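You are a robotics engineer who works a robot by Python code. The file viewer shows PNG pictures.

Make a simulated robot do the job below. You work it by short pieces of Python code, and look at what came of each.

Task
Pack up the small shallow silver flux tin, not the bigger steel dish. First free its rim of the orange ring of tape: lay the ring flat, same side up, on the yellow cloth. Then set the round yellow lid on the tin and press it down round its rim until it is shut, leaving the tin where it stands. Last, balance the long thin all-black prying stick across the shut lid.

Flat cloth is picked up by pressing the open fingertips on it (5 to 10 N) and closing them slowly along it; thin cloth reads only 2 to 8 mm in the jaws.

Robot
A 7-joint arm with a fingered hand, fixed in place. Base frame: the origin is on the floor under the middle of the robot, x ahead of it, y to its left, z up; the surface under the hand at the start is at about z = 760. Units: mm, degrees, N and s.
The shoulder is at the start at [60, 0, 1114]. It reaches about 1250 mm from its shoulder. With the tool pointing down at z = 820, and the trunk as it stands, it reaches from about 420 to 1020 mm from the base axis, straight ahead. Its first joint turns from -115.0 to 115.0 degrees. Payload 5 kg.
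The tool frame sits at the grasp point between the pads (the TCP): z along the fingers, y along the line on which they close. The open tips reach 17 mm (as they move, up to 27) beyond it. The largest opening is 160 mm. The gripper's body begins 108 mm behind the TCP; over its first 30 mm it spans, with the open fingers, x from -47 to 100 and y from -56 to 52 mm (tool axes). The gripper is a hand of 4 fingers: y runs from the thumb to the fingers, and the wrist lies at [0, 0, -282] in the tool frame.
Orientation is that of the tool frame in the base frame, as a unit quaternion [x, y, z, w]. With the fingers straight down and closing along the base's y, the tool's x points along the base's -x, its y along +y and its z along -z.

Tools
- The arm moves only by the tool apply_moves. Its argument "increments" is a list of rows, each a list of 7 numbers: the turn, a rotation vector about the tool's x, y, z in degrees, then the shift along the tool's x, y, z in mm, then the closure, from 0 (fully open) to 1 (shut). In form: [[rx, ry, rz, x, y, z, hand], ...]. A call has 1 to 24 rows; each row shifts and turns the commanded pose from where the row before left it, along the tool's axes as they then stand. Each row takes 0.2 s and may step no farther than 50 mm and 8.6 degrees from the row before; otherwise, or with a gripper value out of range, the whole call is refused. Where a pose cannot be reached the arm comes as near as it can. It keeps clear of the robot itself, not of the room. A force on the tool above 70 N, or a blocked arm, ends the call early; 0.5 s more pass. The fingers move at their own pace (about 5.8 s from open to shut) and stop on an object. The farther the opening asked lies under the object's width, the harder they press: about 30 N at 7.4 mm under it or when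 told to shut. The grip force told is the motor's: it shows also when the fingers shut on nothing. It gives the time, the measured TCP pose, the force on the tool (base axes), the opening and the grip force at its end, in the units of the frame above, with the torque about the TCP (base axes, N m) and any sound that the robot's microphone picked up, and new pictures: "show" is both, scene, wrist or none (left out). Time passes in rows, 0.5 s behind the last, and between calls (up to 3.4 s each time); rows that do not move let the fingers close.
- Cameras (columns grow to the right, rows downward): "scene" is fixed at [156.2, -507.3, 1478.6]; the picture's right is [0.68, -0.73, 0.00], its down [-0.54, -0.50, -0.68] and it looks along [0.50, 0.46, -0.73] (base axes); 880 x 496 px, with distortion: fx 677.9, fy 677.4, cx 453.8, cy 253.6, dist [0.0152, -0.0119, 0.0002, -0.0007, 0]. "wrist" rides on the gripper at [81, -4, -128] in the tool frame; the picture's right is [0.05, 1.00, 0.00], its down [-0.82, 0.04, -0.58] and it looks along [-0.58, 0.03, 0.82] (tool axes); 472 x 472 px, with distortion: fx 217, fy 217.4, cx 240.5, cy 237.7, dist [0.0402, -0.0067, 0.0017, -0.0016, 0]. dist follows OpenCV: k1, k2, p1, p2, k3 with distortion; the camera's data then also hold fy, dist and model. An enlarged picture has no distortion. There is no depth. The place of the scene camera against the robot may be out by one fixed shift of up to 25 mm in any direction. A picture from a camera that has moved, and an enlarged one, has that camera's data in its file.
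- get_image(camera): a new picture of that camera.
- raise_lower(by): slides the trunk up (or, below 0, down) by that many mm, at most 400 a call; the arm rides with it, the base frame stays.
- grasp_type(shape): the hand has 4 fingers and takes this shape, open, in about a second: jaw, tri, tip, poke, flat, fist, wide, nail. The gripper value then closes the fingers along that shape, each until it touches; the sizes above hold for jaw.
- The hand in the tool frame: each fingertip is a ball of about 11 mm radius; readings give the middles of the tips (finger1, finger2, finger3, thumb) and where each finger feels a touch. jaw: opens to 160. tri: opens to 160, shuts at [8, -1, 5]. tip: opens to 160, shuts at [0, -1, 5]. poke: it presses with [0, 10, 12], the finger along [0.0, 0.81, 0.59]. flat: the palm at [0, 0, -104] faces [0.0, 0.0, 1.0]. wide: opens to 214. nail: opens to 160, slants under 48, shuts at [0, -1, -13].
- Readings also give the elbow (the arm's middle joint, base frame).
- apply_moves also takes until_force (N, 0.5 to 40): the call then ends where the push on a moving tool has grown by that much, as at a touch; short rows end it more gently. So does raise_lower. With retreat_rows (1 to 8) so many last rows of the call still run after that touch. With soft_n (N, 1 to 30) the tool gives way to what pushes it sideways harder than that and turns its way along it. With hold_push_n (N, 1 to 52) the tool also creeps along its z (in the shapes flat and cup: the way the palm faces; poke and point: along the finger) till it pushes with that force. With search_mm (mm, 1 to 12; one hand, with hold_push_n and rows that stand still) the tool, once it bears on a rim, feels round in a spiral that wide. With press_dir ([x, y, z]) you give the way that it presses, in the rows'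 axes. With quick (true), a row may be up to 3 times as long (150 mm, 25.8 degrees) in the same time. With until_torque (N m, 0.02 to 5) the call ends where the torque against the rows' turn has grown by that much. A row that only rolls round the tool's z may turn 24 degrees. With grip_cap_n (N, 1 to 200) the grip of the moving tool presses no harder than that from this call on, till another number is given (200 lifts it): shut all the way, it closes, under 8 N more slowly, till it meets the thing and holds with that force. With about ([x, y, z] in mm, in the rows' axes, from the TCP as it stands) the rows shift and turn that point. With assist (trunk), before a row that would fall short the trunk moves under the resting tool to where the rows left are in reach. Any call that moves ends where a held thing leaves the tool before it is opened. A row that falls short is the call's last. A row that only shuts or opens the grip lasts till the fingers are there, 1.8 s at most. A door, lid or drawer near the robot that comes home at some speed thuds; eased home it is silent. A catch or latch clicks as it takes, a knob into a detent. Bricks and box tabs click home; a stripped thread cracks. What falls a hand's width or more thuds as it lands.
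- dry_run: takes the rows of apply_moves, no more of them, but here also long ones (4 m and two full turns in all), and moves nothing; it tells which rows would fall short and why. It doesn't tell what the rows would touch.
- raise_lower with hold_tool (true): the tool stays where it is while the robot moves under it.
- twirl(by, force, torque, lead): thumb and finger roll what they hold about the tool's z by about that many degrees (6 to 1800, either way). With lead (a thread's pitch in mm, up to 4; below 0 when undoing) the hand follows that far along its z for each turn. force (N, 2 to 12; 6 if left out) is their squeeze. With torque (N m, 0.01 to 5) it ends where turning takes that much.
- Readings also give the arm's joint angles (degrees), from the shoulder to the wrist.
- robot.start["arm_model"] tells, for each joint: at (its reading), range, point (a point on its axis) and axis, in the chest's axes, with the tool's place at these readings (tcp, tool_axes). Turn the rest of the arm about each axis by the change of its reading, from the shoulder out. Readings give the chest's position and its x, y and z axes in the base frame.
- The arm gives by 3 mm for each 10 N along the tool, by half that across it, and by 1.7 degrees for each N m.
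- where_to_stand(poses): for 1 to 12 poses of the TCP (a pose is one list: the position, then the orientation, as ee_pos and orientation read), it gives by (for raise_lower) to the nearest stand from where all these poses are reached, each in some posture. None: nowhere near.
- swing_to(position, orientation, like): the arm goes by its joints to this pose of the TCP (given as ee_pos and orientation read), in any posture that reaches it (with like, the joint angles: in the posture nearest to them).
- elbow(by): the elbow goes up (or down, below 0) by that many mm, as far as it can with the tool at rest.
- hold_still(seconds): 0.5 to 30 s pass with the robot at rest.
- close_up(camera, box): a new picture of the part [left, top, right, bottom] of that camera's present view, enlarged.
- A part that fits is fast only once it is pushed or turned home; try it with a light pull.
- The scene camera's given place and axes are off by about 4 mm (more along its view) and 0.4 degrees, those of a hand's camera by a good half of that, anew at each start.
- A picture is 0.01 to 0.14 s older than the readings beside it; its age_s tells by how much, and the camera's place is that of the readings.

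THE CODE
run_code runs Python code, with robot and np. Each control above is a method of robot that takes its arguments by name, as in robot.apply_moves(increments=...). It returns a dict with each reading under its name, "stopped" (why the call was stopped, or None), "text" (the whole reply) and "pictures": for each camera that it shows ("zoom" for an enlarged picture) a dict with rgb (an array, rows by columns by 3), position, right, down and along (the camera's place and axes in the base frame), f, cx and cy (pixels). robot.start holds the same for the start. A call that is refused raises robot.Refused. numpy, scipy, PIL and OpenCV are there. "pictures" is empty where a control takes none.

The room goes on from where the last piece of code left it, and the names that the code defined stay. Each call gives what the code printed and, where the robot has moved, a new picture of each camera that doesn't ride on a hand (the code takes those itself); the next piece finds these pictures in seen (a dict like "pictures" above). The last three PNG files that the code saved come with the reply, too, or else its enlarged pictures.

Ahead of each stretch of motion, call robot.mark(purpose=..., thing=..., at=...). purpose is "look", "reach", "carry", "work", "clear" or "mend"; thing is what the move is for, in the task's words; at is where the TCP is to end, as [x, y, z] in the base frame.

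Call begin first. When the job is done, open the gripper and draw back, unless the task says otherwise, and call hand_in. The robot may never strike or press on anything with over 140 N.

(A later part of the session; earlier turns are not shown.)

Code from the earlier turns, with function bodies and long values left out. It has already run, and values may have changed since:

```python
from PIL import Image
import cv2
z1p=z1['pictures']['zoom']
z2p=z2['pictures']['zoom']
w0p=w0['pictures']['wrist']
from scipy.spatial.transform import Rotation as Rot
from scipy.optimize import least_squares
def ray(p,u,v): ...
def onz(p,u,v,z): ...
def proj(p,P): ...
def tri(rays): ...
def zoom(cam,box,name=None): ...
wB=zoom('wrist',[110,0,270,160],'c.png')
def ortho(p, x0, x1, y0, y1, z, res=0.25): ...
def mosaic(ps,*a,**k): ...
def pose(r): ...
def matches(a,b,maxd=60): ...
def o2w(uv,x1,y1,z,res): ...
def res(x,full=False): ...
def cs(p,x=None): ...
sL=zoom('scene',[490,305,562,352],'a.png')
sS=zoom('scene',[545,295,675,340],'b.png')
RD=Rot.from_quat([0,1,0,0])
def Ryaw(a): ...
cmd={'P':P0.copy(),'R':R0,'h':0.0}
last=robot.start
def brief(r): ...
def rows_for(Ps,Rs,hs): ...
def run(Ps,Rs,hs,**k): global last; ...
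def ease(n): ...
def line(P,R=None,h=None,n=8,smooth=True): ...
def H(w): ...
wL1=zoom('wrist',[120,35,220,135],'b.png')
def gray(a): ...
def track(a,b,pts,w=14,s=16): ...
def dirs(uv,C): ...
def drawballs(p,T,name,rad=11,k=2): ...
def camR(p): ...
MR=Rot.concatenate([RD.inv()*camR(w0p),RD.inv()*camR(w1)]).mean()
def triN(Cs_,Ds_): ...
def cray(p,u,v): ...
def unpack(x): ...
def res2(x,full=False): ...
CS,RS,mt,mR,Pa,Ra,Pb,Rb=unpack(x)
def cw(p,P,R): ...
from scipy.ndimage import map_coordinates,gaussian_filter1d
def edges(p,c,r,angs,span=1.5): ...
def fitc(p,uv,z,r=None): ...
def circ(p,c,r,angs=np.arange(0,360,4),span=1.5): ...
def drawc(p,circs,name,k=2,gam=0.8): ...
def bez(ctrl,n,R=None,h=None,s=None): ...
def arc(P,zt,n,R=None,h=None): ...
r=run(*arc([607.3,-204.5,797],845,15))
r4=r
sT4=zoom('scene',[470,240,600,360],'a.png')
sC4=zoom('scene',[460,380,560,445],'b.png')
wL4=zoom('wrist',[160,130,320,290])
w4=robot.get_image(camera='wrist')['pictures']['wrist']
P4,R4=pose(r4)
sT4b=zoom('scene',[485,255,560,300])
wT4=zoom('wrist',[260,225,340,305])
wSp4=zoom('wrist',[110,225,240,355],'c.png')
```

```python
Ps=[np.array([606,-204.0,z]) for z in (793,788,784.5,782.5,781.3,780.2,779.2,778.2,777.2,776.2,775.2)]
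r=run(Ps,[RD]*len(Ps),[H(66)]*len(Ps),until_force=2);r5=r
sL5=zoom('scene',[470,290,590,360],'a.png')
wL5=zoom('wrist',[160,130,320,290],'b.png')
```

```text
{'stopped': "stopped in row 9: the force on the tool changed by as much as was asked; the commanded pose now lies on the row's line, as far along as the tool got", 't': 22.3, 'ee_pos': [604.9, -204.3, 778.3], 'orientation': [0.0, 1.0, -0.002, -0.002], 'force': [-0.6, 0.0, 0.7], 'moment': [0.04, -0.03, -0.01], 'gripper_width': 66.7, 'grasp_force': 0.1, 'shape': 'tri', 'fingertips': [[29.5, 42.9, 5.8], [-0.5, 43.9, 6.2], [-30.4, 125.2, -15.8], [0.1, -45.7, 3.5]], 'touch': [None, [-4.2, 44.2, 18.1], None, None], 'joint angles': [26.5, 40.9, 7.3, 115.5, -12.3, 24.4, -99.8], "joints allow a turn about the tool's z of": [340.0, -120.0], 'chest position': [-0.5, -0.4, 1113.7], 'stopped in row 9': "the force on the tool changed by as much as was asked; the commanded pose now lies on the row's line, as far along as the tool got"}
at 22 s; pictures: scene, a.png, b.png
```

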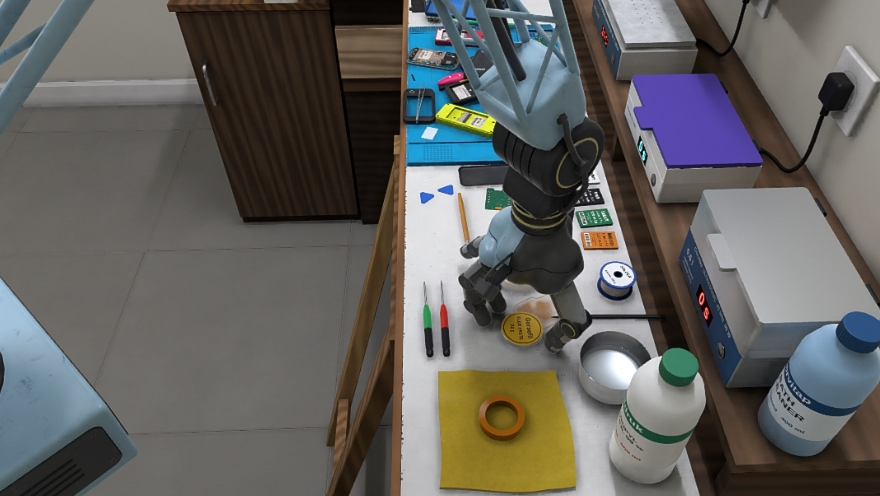

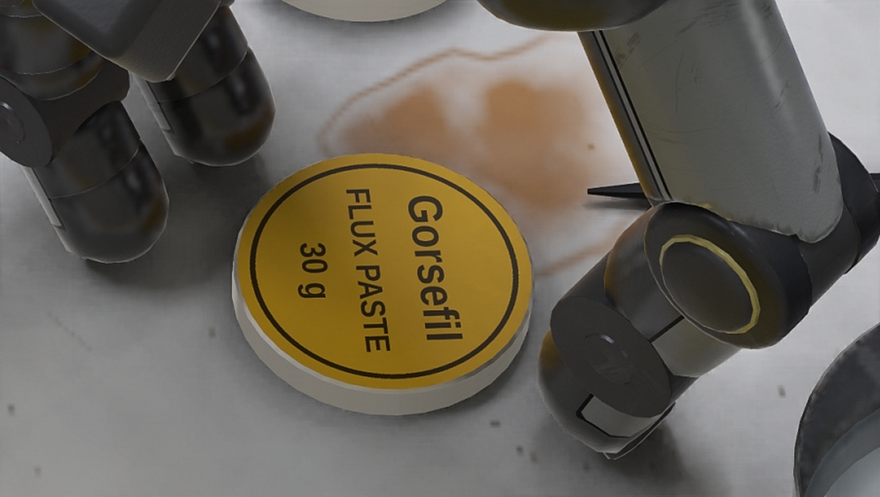

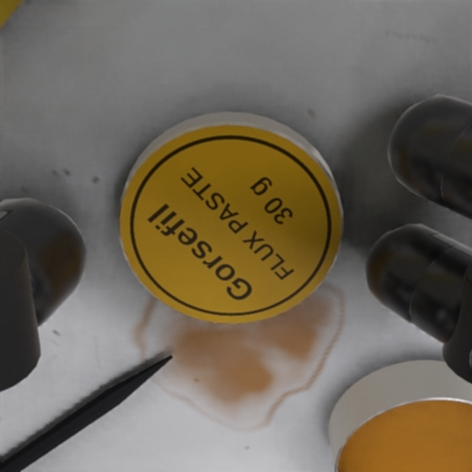

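```python
P5,R5=pose(r5)
c=circ(cw(wL5,P5,R5),[600,-204.7,767.4],26.5,span=1.2);print(c,R5.inv().apply(c[:3]-P5))
Ps=[np.array([607.0,-204.0,777.2])]*3
r=run(Ps,[RD]*3,[H(66),1,1],grip_cap_n=8);r6=r
sL6=zoom('scene',[470,290,590,360],'a.png')
wL6=zoom('wrist',[160,130,320,290],'b.png')
```

```text
[ 600.2  -204.36  767.4    26.53    0.05] [ 4.66 -0.02 10.92]
{'stopped': None, 't': 25.5, 'ee_pos': [606.4, -206.6, 781.3], 'orientation': [0.0, 1.0, -0.004, -0.001], 'force': [0.7, -0.3, 3.9], 'mean force': [-0.22, -0.08, 1.96], 'moment': [-0.12, 0.04, -0.07], 'gripper_width': 31.8, 'grasp_force': 7.2, 'shape': 'tri', 'fingertips': [[29.5, 18.3, 5.9], [-0.2, 27.9, 6.1], [-29.9, 110.2, -4.2], [0.8, -29.1, 3.0]], 'touch': [[23.6, 16.2, 17.9], None, None, [-0.3, -29.1, 14.8]], 'joint angles': [26.2, 40.7, 7.2, 115.4, -12.3, 24.7, -99.6], "joints allow a turn about the tool's z of": [340.0, -120.0], 'chest position': [-0.7, -0.3, 1113.7]}
at 25 s; pictures: scene, a.png, b.png
```

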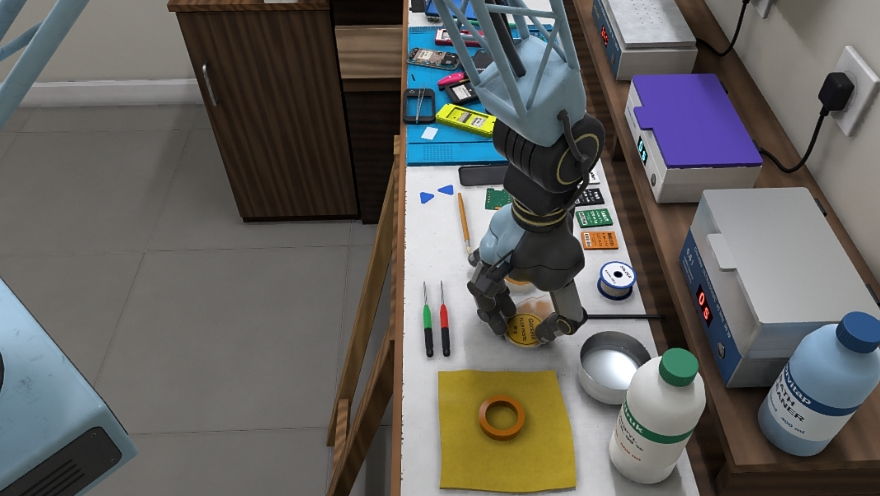

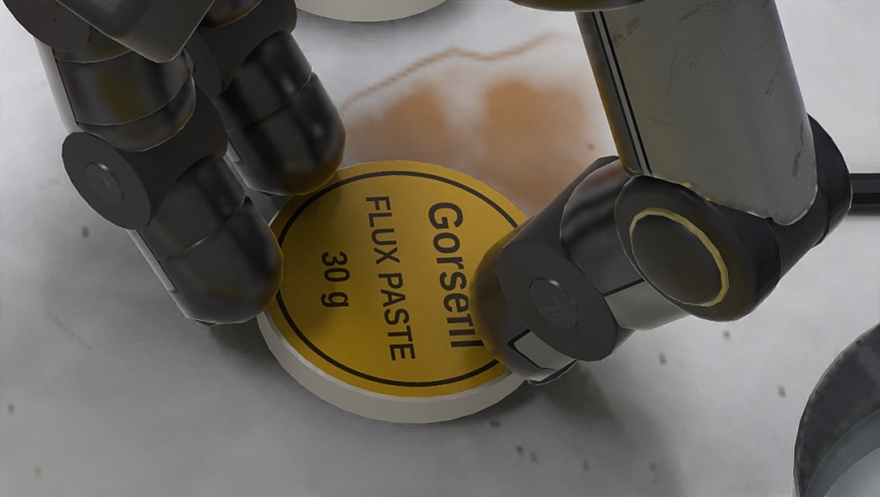

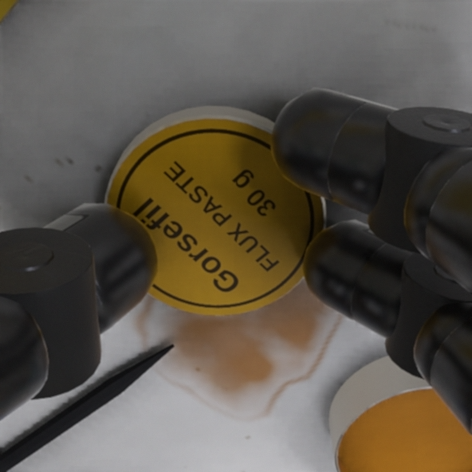

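```python
P6,R6=pose(r6)
p=cw(wL6,P6,R6)
c=circ(p,onz(p,215,217,767.4),26.5,angs=np.r_[-50:50:3,150:240:3],span=1.2);print(c,R6.inv().apply(c[:3]-P6))
print(circ(cs(sL6),c[:3],26.5,angs=np.r_[-20:60:3,170:240:3],span=1.2))
gi=robot.get_image(camera='wrist');print(gi['text'])
def bright(p,name,k=1.5,gam=.55):
    im=cv2.resize(p['rgb'],None,fx=k,fy=k,interpolation=cv2.INTER_CUBIC);Image.fromarray((255*(im/255.)**gam).astype(np.uint8)).save(name)
a=zoom('scene',[485,305,560,352]);bright(a,'a.png')
b=zoom('wrist',[180,150,290,260]);bright(b,'b.png',2)
```

```text
[ 598.75 -210.35  767.4    26.59    0.1 ] [ 7.62 -3.64 13.94]
[ 598.54 -209.18  767.4    26.66    0.13]
taken
at 25 s; pictures: a.png, b.png
```

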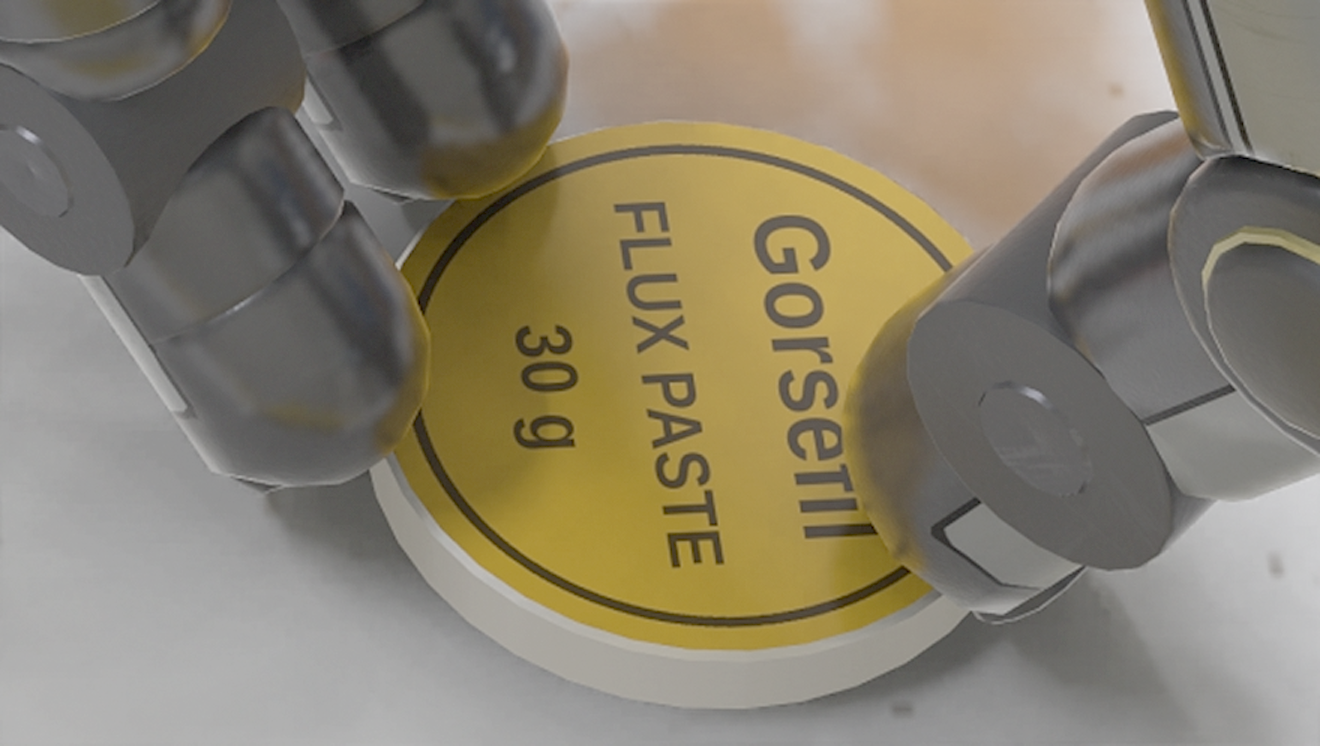

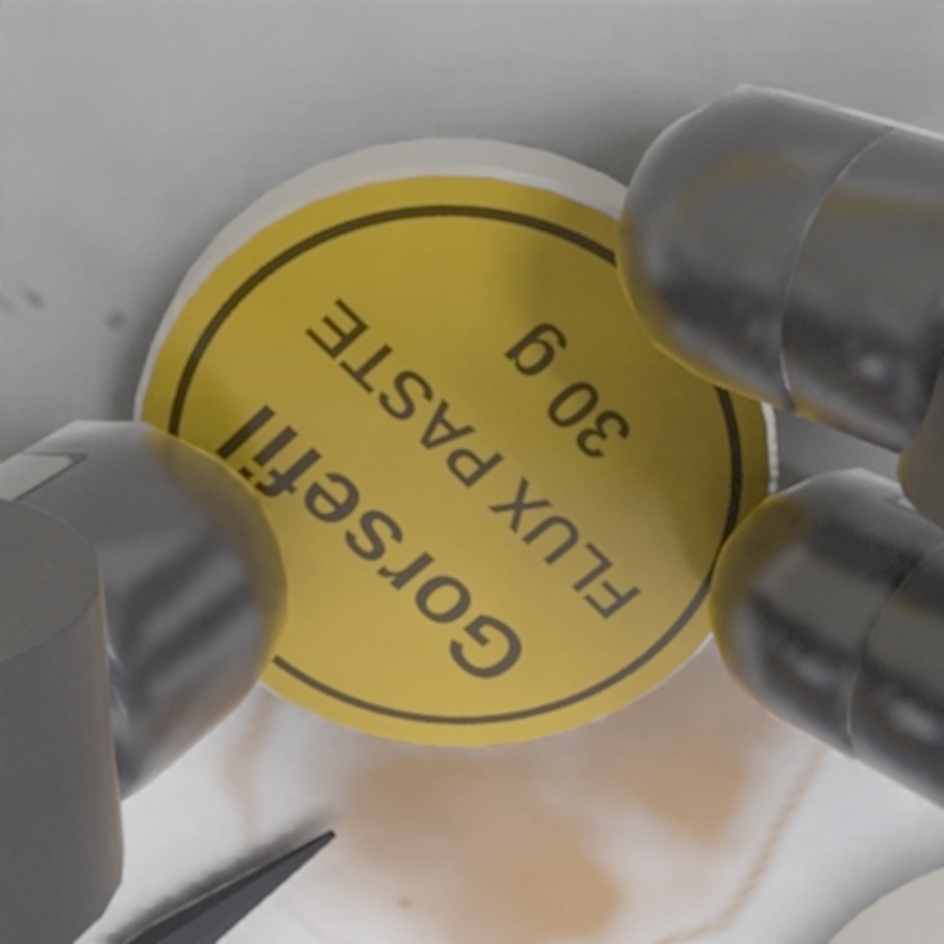

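```python
r=robot.hold_still(seconds=0.5);brief(r);r6b=r
```

```text
{'stopped': None, 't': 26.0, 'ee_pos': [606.3, -206.7, 781.5], 'orientation': [0.0, 1.0, -0.004, -0.001], 'force': [-0.5, 0.2, 4.4], 'mean force': [-0.95, 0.16, 3.43], 'moment': [-0.1, 0.02, -0.02], 'gripper_width': 30.8, 'grasp_force': 8.2, 'shape': 'tri', 'fingertips': [[29.5, 18.3, 5.9], [-0.2, 26.1, 4.6], [-30.2, 99.1, 1.9], [0.5, -27.5, 2.9]], 'touch': [[24.1, 16.9, 18.1], [2.8, 22.6, 16.0], None, [1.1, -29.9, 15.9]], 'joint angles': [26.2, 40.6, 7.1, 115.4, -12.4, 24.7, -99.5], 'chest position': [-0.7, -0.3, 1113.7]}
at 26 s; pictures: scene
```

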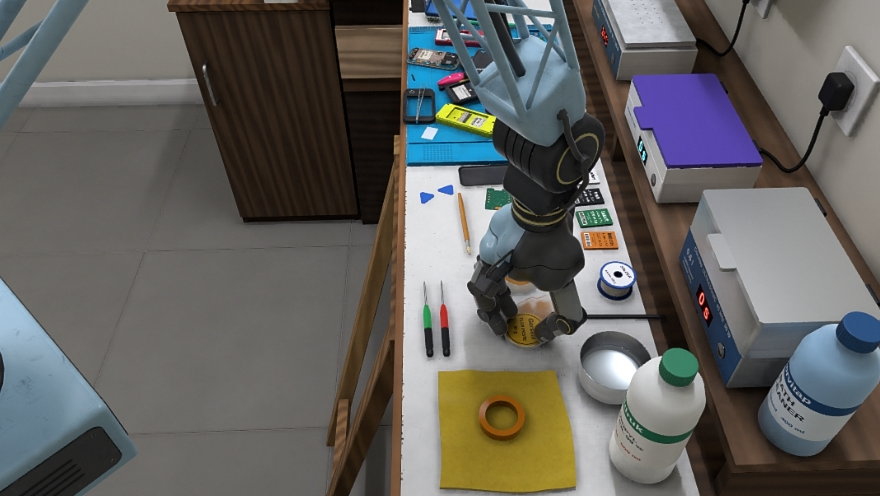

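```python
cmd['P']=np.array([606.6,-205.8,779.0])
robot.mark(purpose='carry',thing='round yellow lid',at=[674.9,-141.2,796])
Ps,Rs,hs=arc([674.9,-141.2,805],824,16)
print(np.array(Ps))
r=run(Ps,Rs,hs);r7=r
sL7=zoom('scene',[480,238,565,298]);bright(sL7,'a.png',gam=.8)
wL7=zoom('wrist',[170,140,300,270]);bright(wL7,'b.png',2,gam=.8)
```

```text
[[ 606.6  -205.8   780.26]
 [ 606.65 -205.75  783.82]
 [ 607.07 -205.36  789.22]
 [ 608.63 -203.88  795.82]
 [ 612.43 -200.28  802.77]
 [ 619.27 -193.82  809.12]
 [ 629.08 -184.54  814.04]
 [ 640.75 -173.5   817.  ]
 [ 652.42 -162.46  817.88]
 [ 662.23 -153.18  816.97]
 [ 669.07 -146.72  814.81]
 [ 672.87 -143.12  812.05]
 [ 674.43 -141.64  809.31]
 [ 674.85 -141.25  807.03]
 [ 674.9  -141.2   805.53]
 [ 674.9  -141.2   805.  ]]
{'stopped': 'stopped in row 6: the held thing left the tool; the commanded pose is now the measured one', 't': 27.4, 'ee_pos': [612.7, -197.8, 806.0], 'orientation': [0.0, 1.0, -0.002, -0.002], 'force': [-0.2, 0.0, -0.8], 'moment': [-0.02, 0.01, 0.0], 'gripper_width': 24.9, 'grasp_force': 0.0, 'shape': 'tri', 'fingertips': [[29.9, 13.6, 8.0], [0.3, 25.2, 6.4], [-29.7, 122.3, -12.6], [0.5, -27.7, 4.5]], 'joint angles': [26.2, 38.5, 8.2, 115.1, -11.8, 27.3, -99.3], "joints allow a turn about the tool's z of": [340.0, -120.0], 'chest position': [-0.5, -0.2, 1113.7], 'stopped in row 6': 'the held thing left the tool; the commanded pose is now the measured one'}
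at 28 s; pictures: scene, a.png, b.png
```

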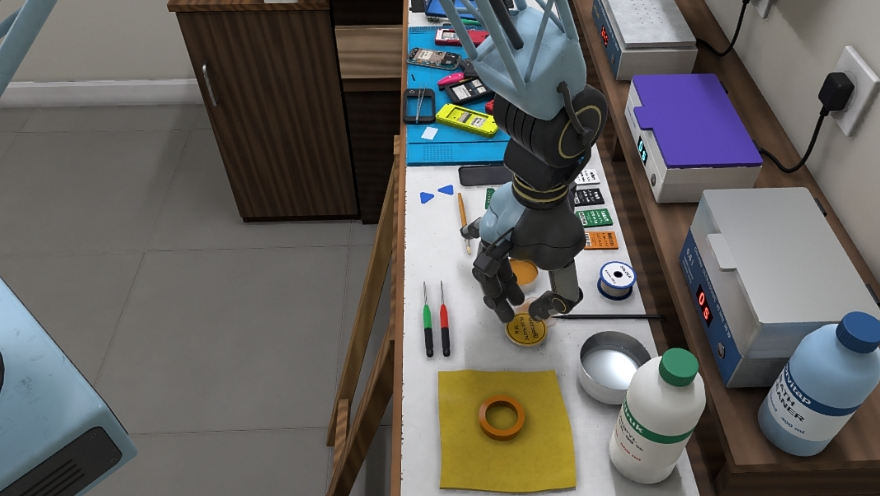

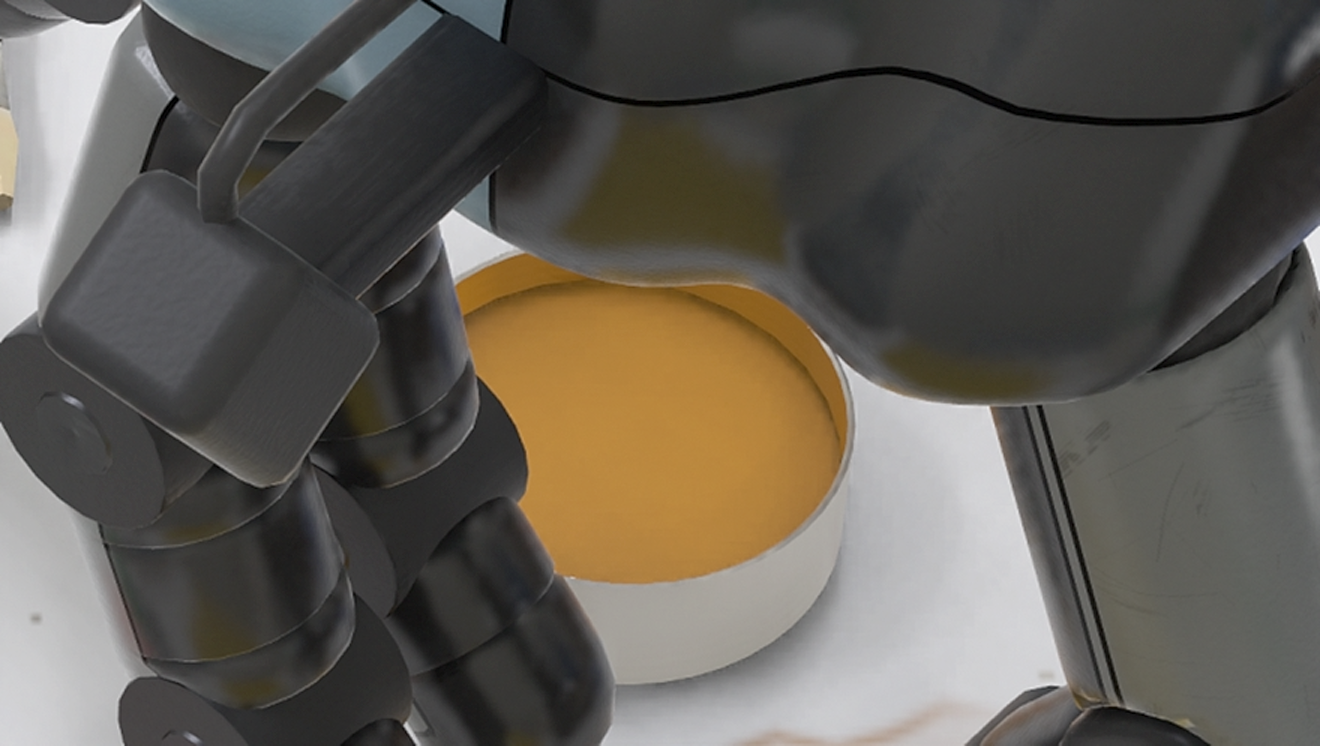

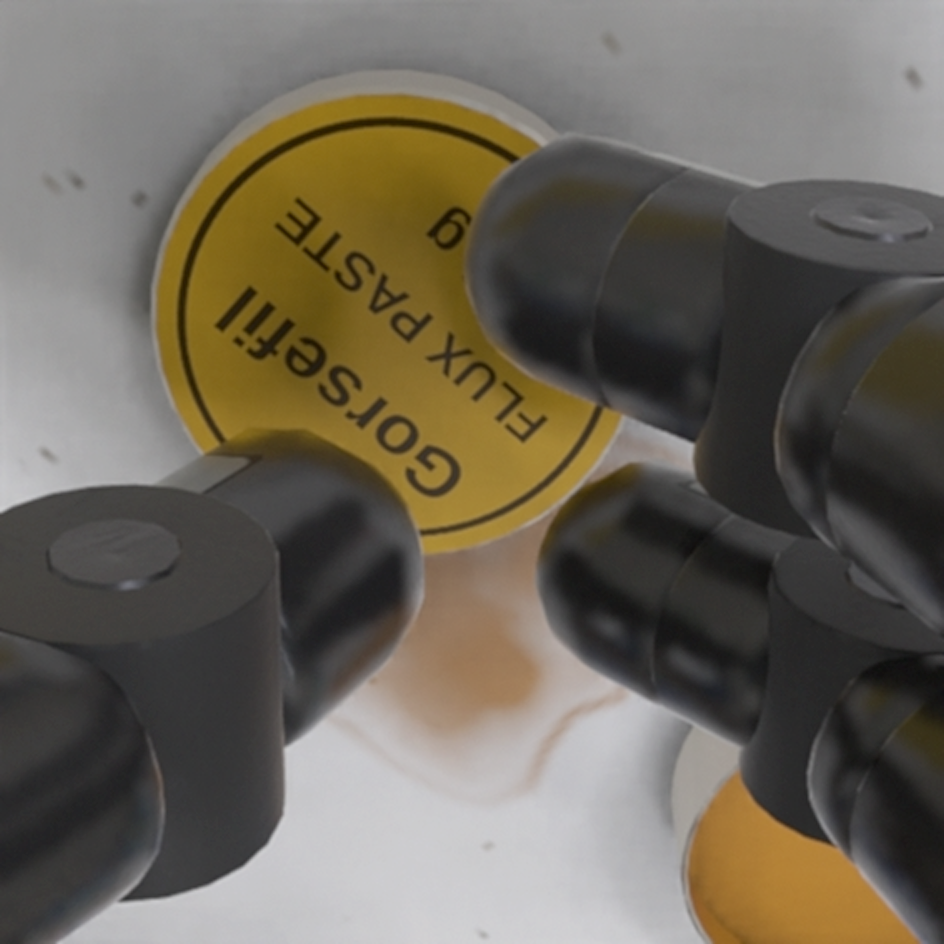

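```python
def run(Ps,Rs,hs,**k):
    global last
    r=robot.apply_moves(increments=rows_for(Ps,Rs,hs),**k);last=r
    cmd.update(P=np.array(Ps[-1],float),R=Rs[-1],h=hs[-1])
    if r['stopped'] or 'hold_push_n' in k:
        if r['stopped'] and 'measured one' in r['stopped']: cmd['P'],cmd['R']=pose(r)
        else: cmd['P'][2]=r['ee_pos'][2]
    brief(r);return r
cmd['P'],cmd['R']=pose(r7)
P7,R7=pose(r7)
p=cw(wL7,P7,R7)
print('lid',circ(p,onz(p,200,160,767.4),26.5,angs=np.r_[0:40:3,160:300:3],span=1.5))
sL7b=zoom('scene',[490,305,562,352]);print(circ(cs(sL7b),[599,-210,767.7],26.5,angs=np.r_[170:290:3],span=1.5))
sD=zoom('scene',[570,320,690,410],'a.png')
wD=zoom('wrist',[0,90,170,260],'b.png')
for z in (790,795,800):
    print(z,onz(cs(z2p),458,343,z),onz(cw(w0p,Pa,Ra),160/2,75/2,z))
sp=tri([ray(cs(z1p),763,162),ray(cw(wSp4,P4,R4),286,373)]);print('spool',sp)
print(circ(cs(z1p),sp[0],24,span=2))
print('stick tip',tri([ray(cs(sS),39,245),ray(cw(wB,Pa,Ra),236,222)]))
print('stick end',tri([ray(cs(sS),817,242),ray(cw(wB,Pa,Ra),46,443)]))
drawc(cs(sD),[[623,-326,795,43],[623,-326,760.5,43]],'a.png',k=1.5)
```

```text
lid [ 600.58 -208.98  767.4    26.08    0.07]
[ 594.82 -213.22  767.7    22.53    0.17]
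790 [ 624.59 -326.7   790.  ] [ 616.08 -334.02  790.  ]
795 [ 621.12 -327.95  795.  ] [ 616.48 -331.31  795.  ]
800 [ 617.64 -329.2   800.  ] [ 616.88 -328.59  800.  ]
spool (array([ 745.4 , -250.89,  788.11]), [np.float64(0.7003177182432986), np.float64(0.7003177182433212)])
[ 744.31 -251.52  788.11   23.92    0.06]
stick tip (array([ 642.46, -219.64,  763.65]), [np.float64(0.04652482815979176), np.float64(0.04652482815964316)])
stick end (array([ 745.17, -329.35,  763.07]), [np.float64(0.706984438142685), np.float64(0.7069844381426621)])
at 28 s; pictures: b.png, a.png
```

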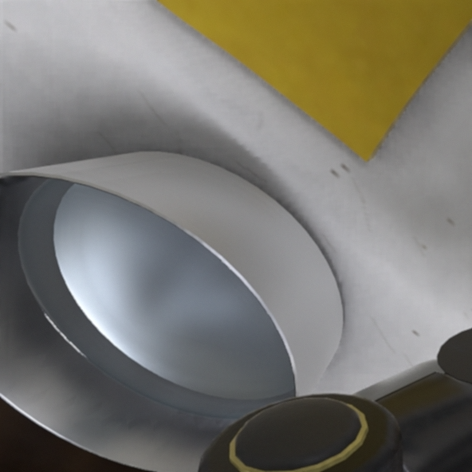

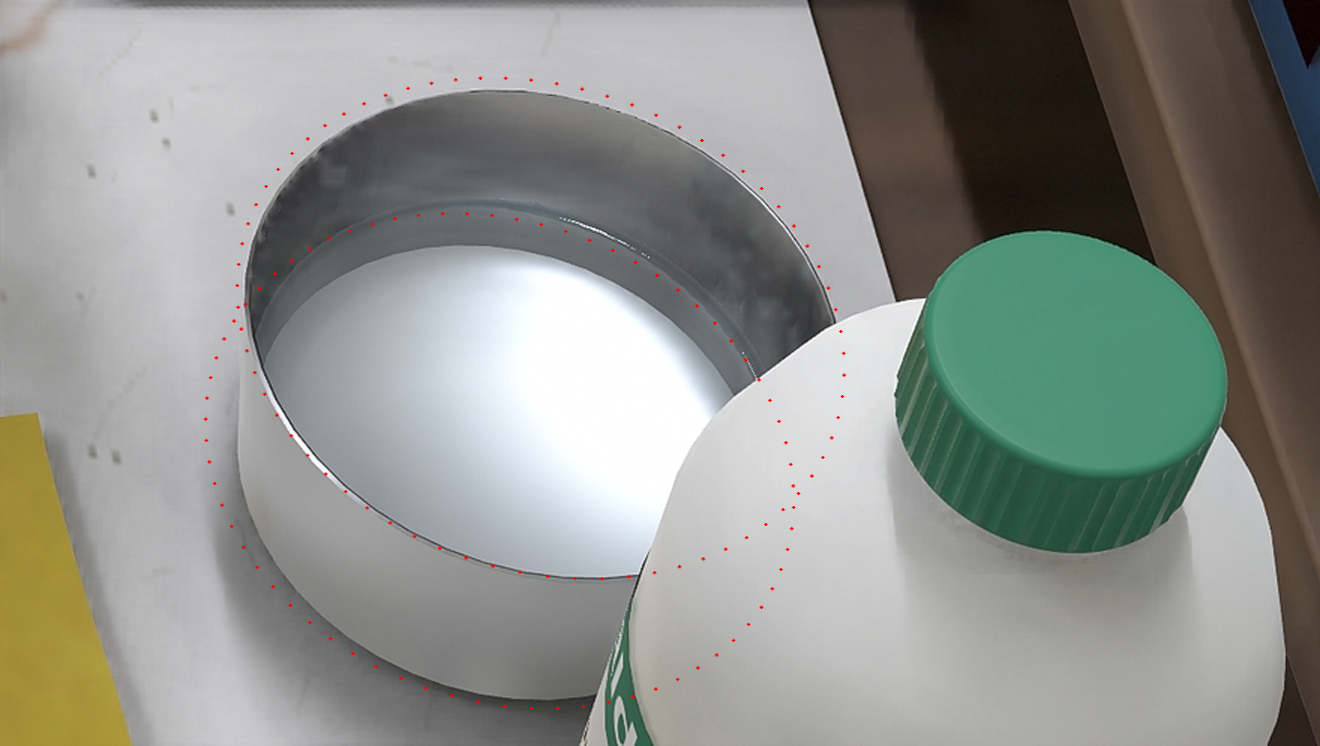

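```python
robot.mark(purpose='mend',thing='round yellow lid',at=[600,-209,762])
r=run(*line([604,-204,826],Ryaw(-12),H(70),n=5))
r=robot.grasp_type(shape='nail');brief(r)
cmd['h']=0
Ps,Rs,hs=line([600,-209,815],Ryaw(-22),H(62),n=8)
r=run(Ps+[Ps[-1]]*8,Rs+[Rs[-1]]*8,hs+hs);r8=r
s8=zoom('scene',[450,230,630,360]);bright(s8,'a.png',gam=.7)
w8=zoom('wrist',[30,90,450,400]);bright(w8,'b.png',2,gam=.7)
```

```text
{'stopped': None, 't': 29.6, 'ee_pos': [604.3, -205.6, 826.4], 'orientation': [0.102, 0.995, -0.001, 0.0], 'force': [-0.2, 0.6, 0.2], 'moment': [0.02, 0.01, 0.02], 'gripper_width': 68.6, 'grasp_force': 0.1, 'shape': 'tri', 'fingertips': [[30.0, 45.1, 6.8], [-0.2, 45.4, 7.3], [-29.4, 125.4, -15.0], [0.8, -47.4, 4.9]], 'joint angles': [25.5, 35.9, 6.0, 116.1, -7.9, 28.4, -91.8], "joints allow a turn about the tool's z of": [330.0, -130.0], 'chest position': [-0.5, -0.4, 1113.7]}
{'stopped': None, 't': 30.5, 'ee_pos': [604.4, -205.5, 826.4], 'orientation': [0.102, 0.995, -0.002, -0.001], 'force': [0.8, 0.1, 0.0], 'moment': [0.02, 0.01, 0.01], 'gripper_width': 158.3, 'grasp_force': 0.0, 'shape': 'nail', 'fingertips': [[30.1, 121.3, -12.4], [-0.2, 90.6, 5.6], [-29.4, 125.4, -15.0], [0.4, -88.3, 6.6]], 'joint angles': [25.5, 35.9, 6.1, 116.1, -7.9, 28.4, -91.8], 'chest position': [-0.5, -0.3, 1113.7]}
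{'stopped': None, 't': 34.2, 'ee_pos': [601.0, -209.2, 814.3], 'orientation': [0.191, 0.982, -0.002, -0.002], 'force': [0.2, -0.1, -0.2], 'mean force': [-0.06, -0.13, -0.01], 'moment': [-0.01, 0.03, 0.03], 'gripper_width': 61.3, 'grasp_force': 0.0, 'shape': 'nail', 'fingertips': [[29.9, 123.1, -13.5], [0.5, 40.6, -0.3], [-29.9, 122.7, -13.8], [0.6, -42.5, -3.5]], 'joint angles': [24.0, 36.9, 3.5, 116.3, -5.0, 27.1, -84.7], "joints allow a turn about the tool's z of": [320.0, -140.0], 'chest position': [-0.5, -0.3, 1113.7]}
at 34 s; pictures: scene, a.png, b.png
```

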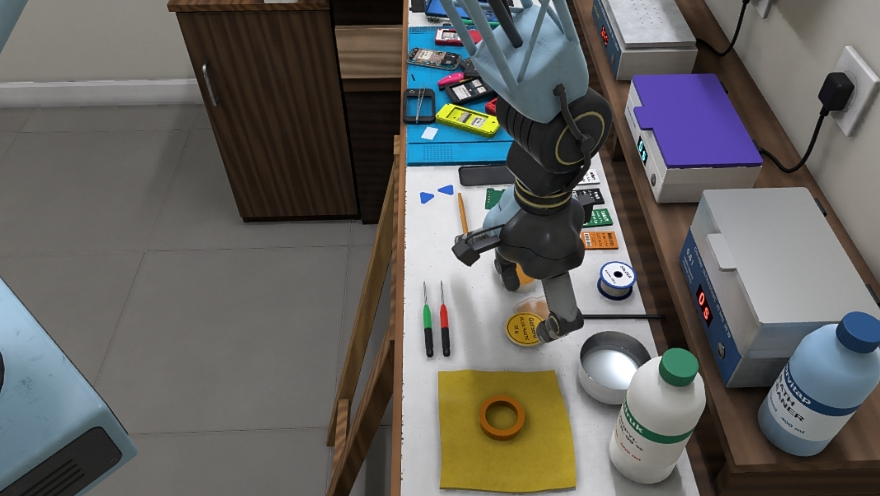

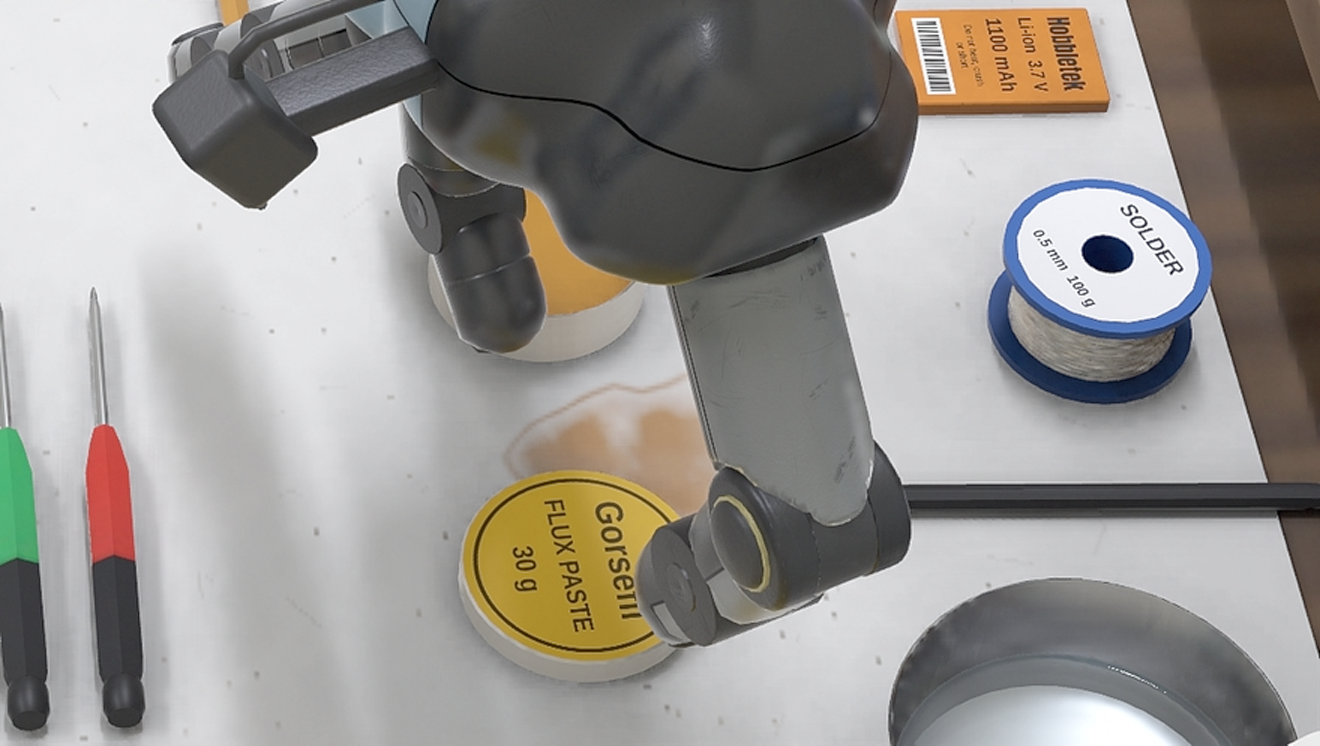

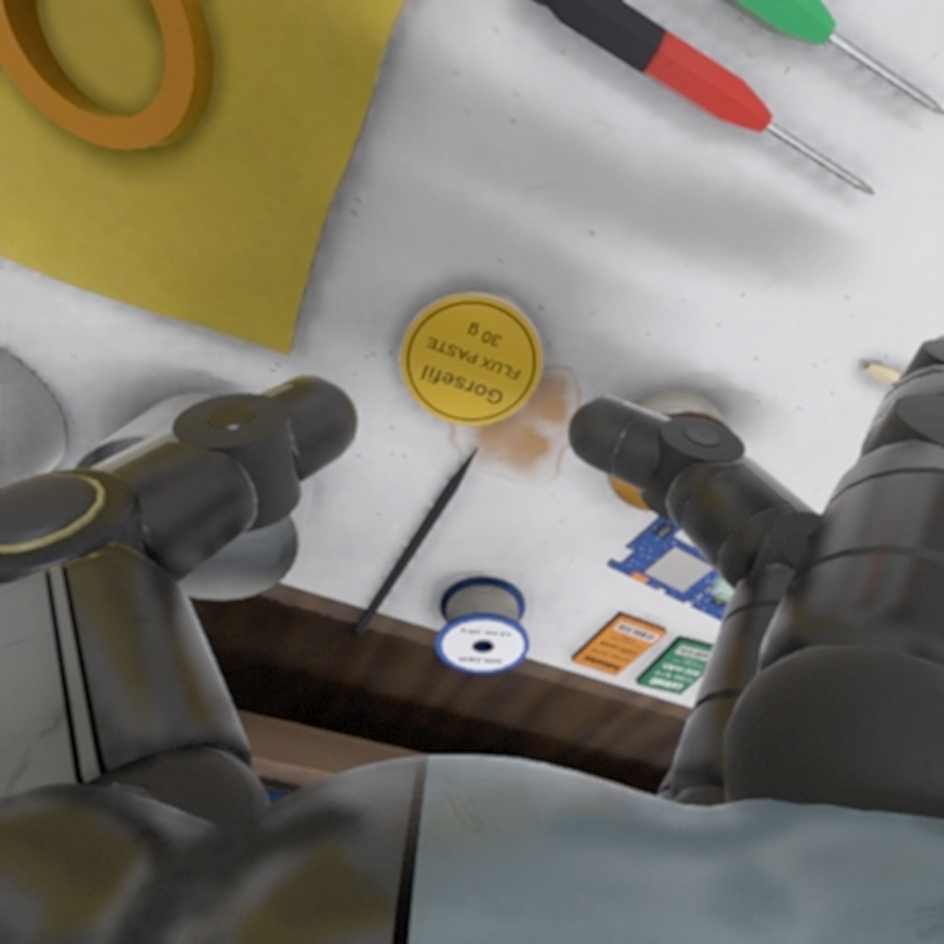

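```python
P8,R8=pose(r8)
W=cw(w8,P8,R8);S=cs(s8)
def tl(su,wu): 
    X,e=tri([ray(S,su[0]/1.5,su[1]/1.5),ray(W,wu[0]/2,wu[1]/2)]);return R8.inv().apply(X-P8),round(e[0],2)
print('thumb dip',tl((682,580),(230,420)));print('thumb pip',tl((742,543),(30,515)));print('f2 dip',tl((419,208),(703,437)))
print('lid',circ(W,onz(W,236,180,767.4),26.5,span=1.5), circ(S,[599,-210,767.7],26.5,angs=np.r_[0:240:3]))
a=zoom('scene',[485,255,550,300]);bright(a,'a.png',gam=.5);sf8=a
b=zoom('scene',[525,305,590,350]);bright(b,'b.png',gam=.5);st8=b
c=zoom('wrist',[90,170,200,280]);d=zoom('wrist',[270,170,380,280])
Image.fromarray((255*(np.hstack([c['rgb'],d['rgb']])/255.)**.5).astype(np.uint8)).resize((1416,708),Image.LANCZOS).save('c.png')
```

```text
thumb dip (array([ 13.25, -56.06, -25.32]), np.float64(0.1))
thumb pip (array([ 15.54, -75.57, -62.17]), np.float64(0.44))
f2 dip (array([  9.96,  62.02, -17.2 ]), np.float64(0.1))
lid [ 602.74 -207.87  767.4    26.07    0.23] [ 600.08 -211.88  767.7    27.62    0.12]
at 34 s; pictures: a.png, b.png, c.png
```

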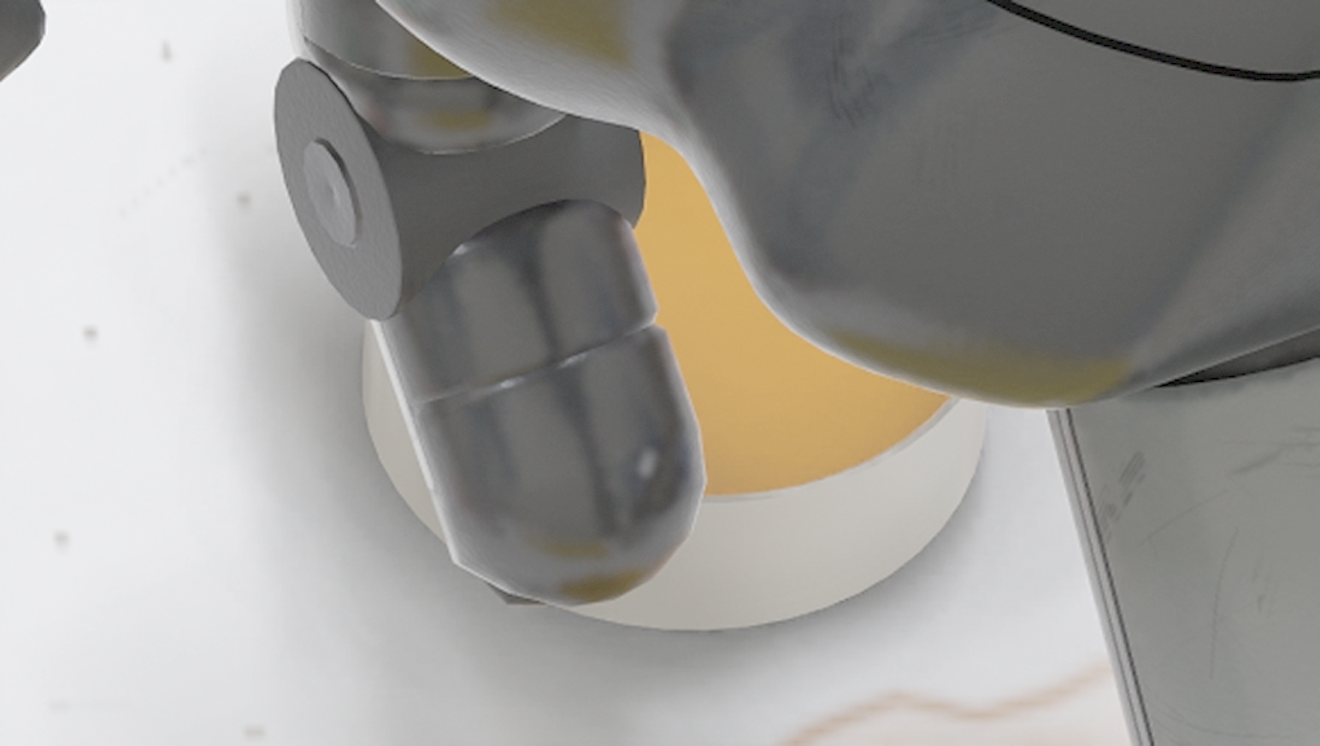

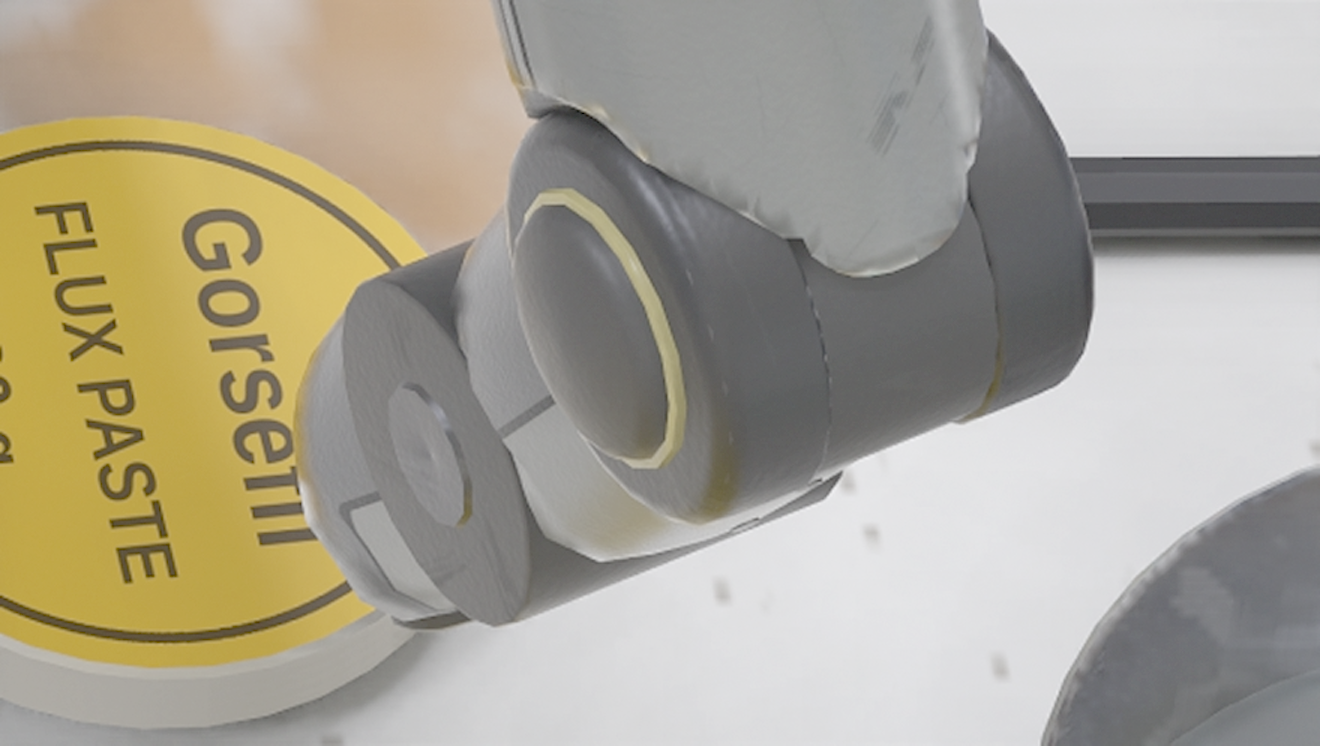

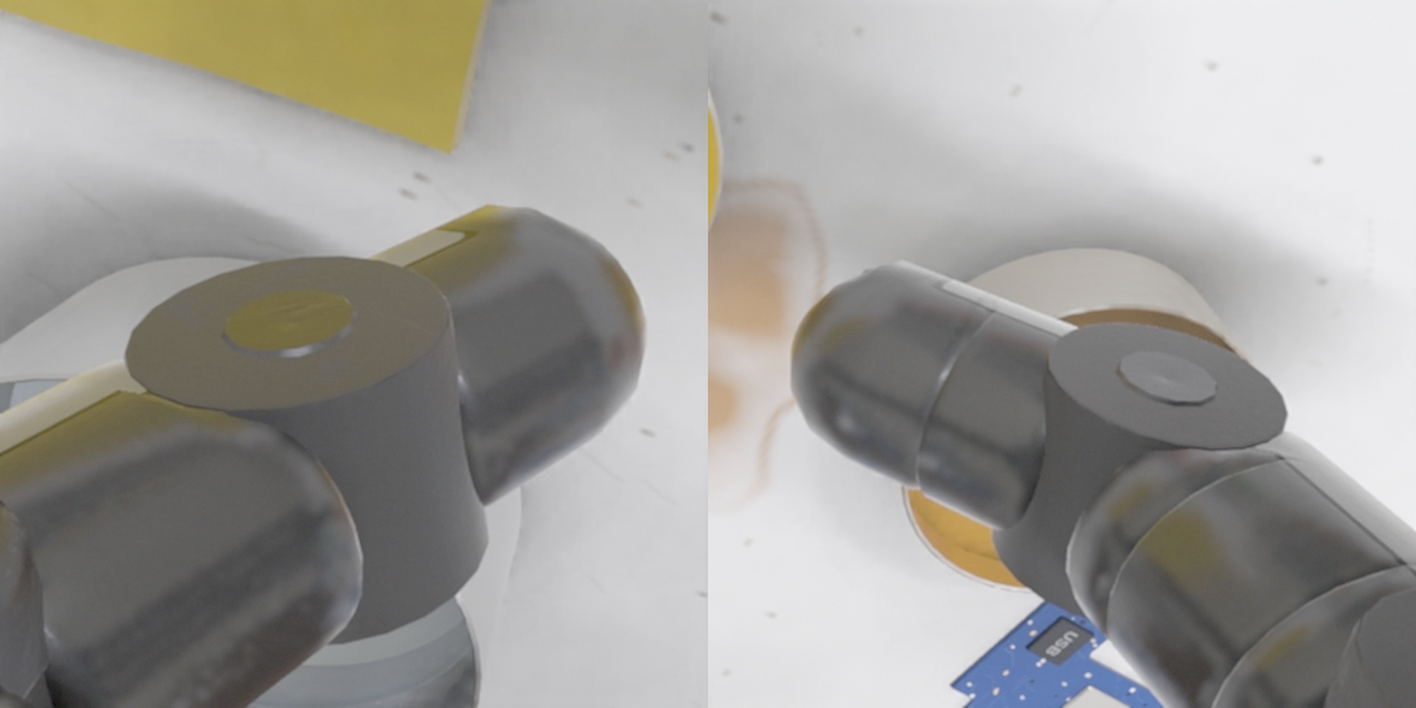

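```python
def dark(p,c,r,angs,span):
    out=[];im=p['rgb'].astype(float);s=np.arange(-span,span,0.03)
    for a in np.radians(angs):
        uv=proj(p,np.array(c)+np.outer(r+s,[np.cos(a),np.sin(a),0]))
        if uv.min()<1 or uv[:,0].max()>im.shape[1]-2 or uv[:,1].max()>im.shape[0]-2: continue
        v=np.stack([gaussian_filter1d(map_coordinates(im[...,k],uv[:,::-1].T,order=1),7) for k in range(3)],1)
        y=v[:,0]-v[:,2];k=33
        sc=np.minimum(y[:-2*k],y[2*k:])-y[k:-k];i=sc.argmax()
        if sc[i]>25:
            j=i+k-10+y[i+k-10:i+k+11].argmin();out.append(uv[j])
    return np.array(out)
def lidfit(p,c,span=5,ret=False):
    c=np.array(c,float);r=24
    for sp in (span,2):
        uv=dark(p,c,r,np.arange(0,360,3),sp);x,e=fitc(p,uv,c[2]);c[:2]=x[:2];r=x[2]
    return (uv if ret else np.r_[c,r,e,len(uv)])
print(lidfit(cs(sL),[600.3,-204.8,767.7]),lidfit(cw(wL1,Pb,Rb),[600.3,-204.8,767.7]),lidfit(cw(wL4,P4,R4),[600.3,-204.8,767.7]),lidfit(cw(wL5,P5,R5),[600.3,-204.8,767.7]),sep='\n')
sL8=zoom('scene',[490,305,562,352]);wL8=zoom('wrist',[185,130,285,230])
print(lidfit(cs(sL8),[601,-210,767.7]),lidfit(cw(wL7,P7,R7),[601,-209,767.7]),lidfit(cw(wL8,P8,R8),[602,-208,767.7]),sep='\n')
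for p,P,R in((wL4,P4,R4),(wL5,P5,R5),(wL7,P7,R7),(wL8,P8,R8)):
    print(R.inv().apply(p['position']-P),(R.inv()*camR(p)*MR.inv()).as_rotvec(degrees=True))
```

```text
[ 600.35 -204.95  767.7    23.73    0.01  120.  ]
[ 600.35 -204.89  767.7    23.74    0.01  120.  ]
[ 601.93 -204.47  767.7    23.87    0.01  120.  ]
[ 599.95 -204.39  767.7    23.7     0.01  120.  ]
[ 603.56 -209.27  767.7    23.72    0.01   93.  ]
[ 603.23 -209.31  767.7    23.75    0.01   74.  ]
[ 604.12 -208.72  767.7    23.7     0.01  120.  ]
[  82.21   -4.81 -128.15] [-0.01 -0.02  0.07]
[  80.41   -5.31 -128.36] [-0.09  0.03 -0.03]
[  81.31   -4.81 -127.26] [0.05 0.   0.05]
[  81.44   -6.4  -129.31] [-0.09  0.03  0.05]
at 34 s; pictures: 106_zoom.png, 107_zoom.png
```

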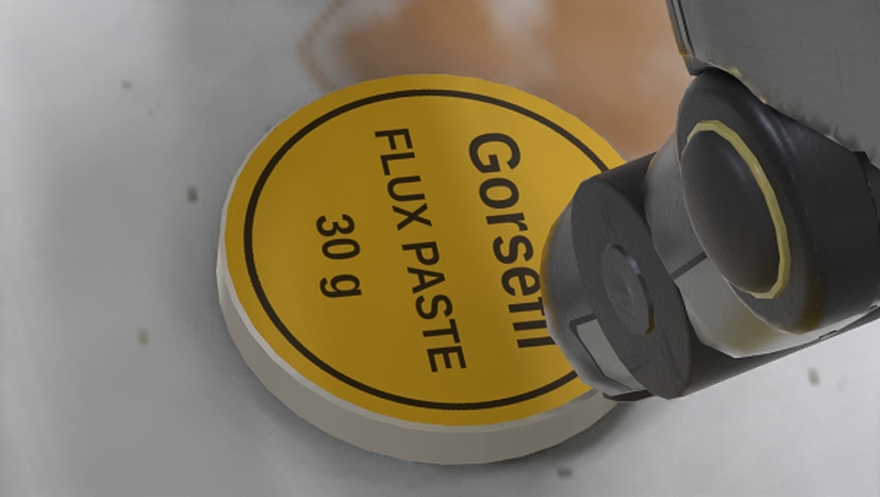

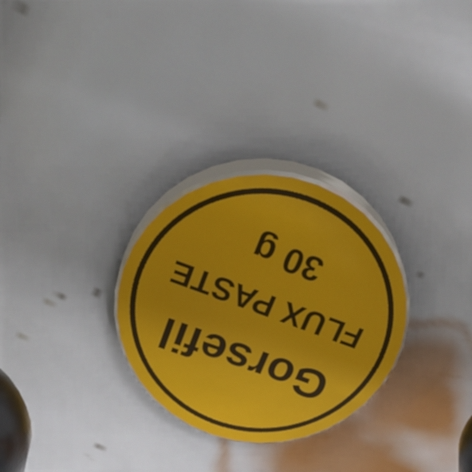

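```python
def lid3d(p,c0,R0=23.73):
    uv=lidfit(p,c0,ret=True);D=np.array([ray(p,*u)[1] for u in uv]);O=p['position']
    def f(x):
        n=Rot.from_rotvec([x[3],x[4],0],degrees=True).apply([0,0,1.]);t=((x[:3]-O)@n)/(D@n)
        return np.linalg.norm(O+D*t[:,None]-x[:3],axis=1)-R0
    s=least_squares(f,np.r_[c0,0,0],loss='cauchy',f_scale=.05,x_scale=[1,1,3,1,1]);return np.r_[s.x,np.median(abs(s.fun)),len(uv)]
r=run(*line([603.2,-208.5,779],Ryaw(-2),H(58),n=8));r9=r
P9,R9=pose(r9)
sL9=zoom('scene',[470,285,600,360]);bright(sL9,'a.png',gam=.7)
wL9=zoom('wrist',[110,100,370,300]);bright(wL9,'b.png',2,gam=.7)
c=lidfit(cw(wL9,P9,R9),[603.6,-209.3,767.7]);print(c,R9.inv().apply(c[:3]-P9))
```

```text
{'stopped': None, 't': 36.2, 'ee_pos': [603.6, -209.9, 779.3], 'orientation': [0.018, 1.0, -0.001, 0.0], 'force': [-0.8, 0.9, -0.3], 'moment': [0.04, 0.0, 0.04], 'gripper_width': 58.0, 'grasp_force': 0.1, 'shape': 'nail', 'fingertips': [[30.4, 125.1, -15.3], [-0.2, 39.0, -3.0], [-30.3, 124.8, -14.9], [0.2, -42.8, -6.0]], 'joint angles': [27.3, 40.8, 7.7, 115.7, -12.6, 24.2, -97.9], "joints allow a turn about the tool's z of": [340.0, -120.0], 'chest position': [-0.6, -0.2, 1113.7]}
[ 603.52 -209.63  767.7    23.71    0.02   83.  ] [ 0.09  0.29 11.6 ]
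at 36 s; pictures: scene, a.png, b.png
```

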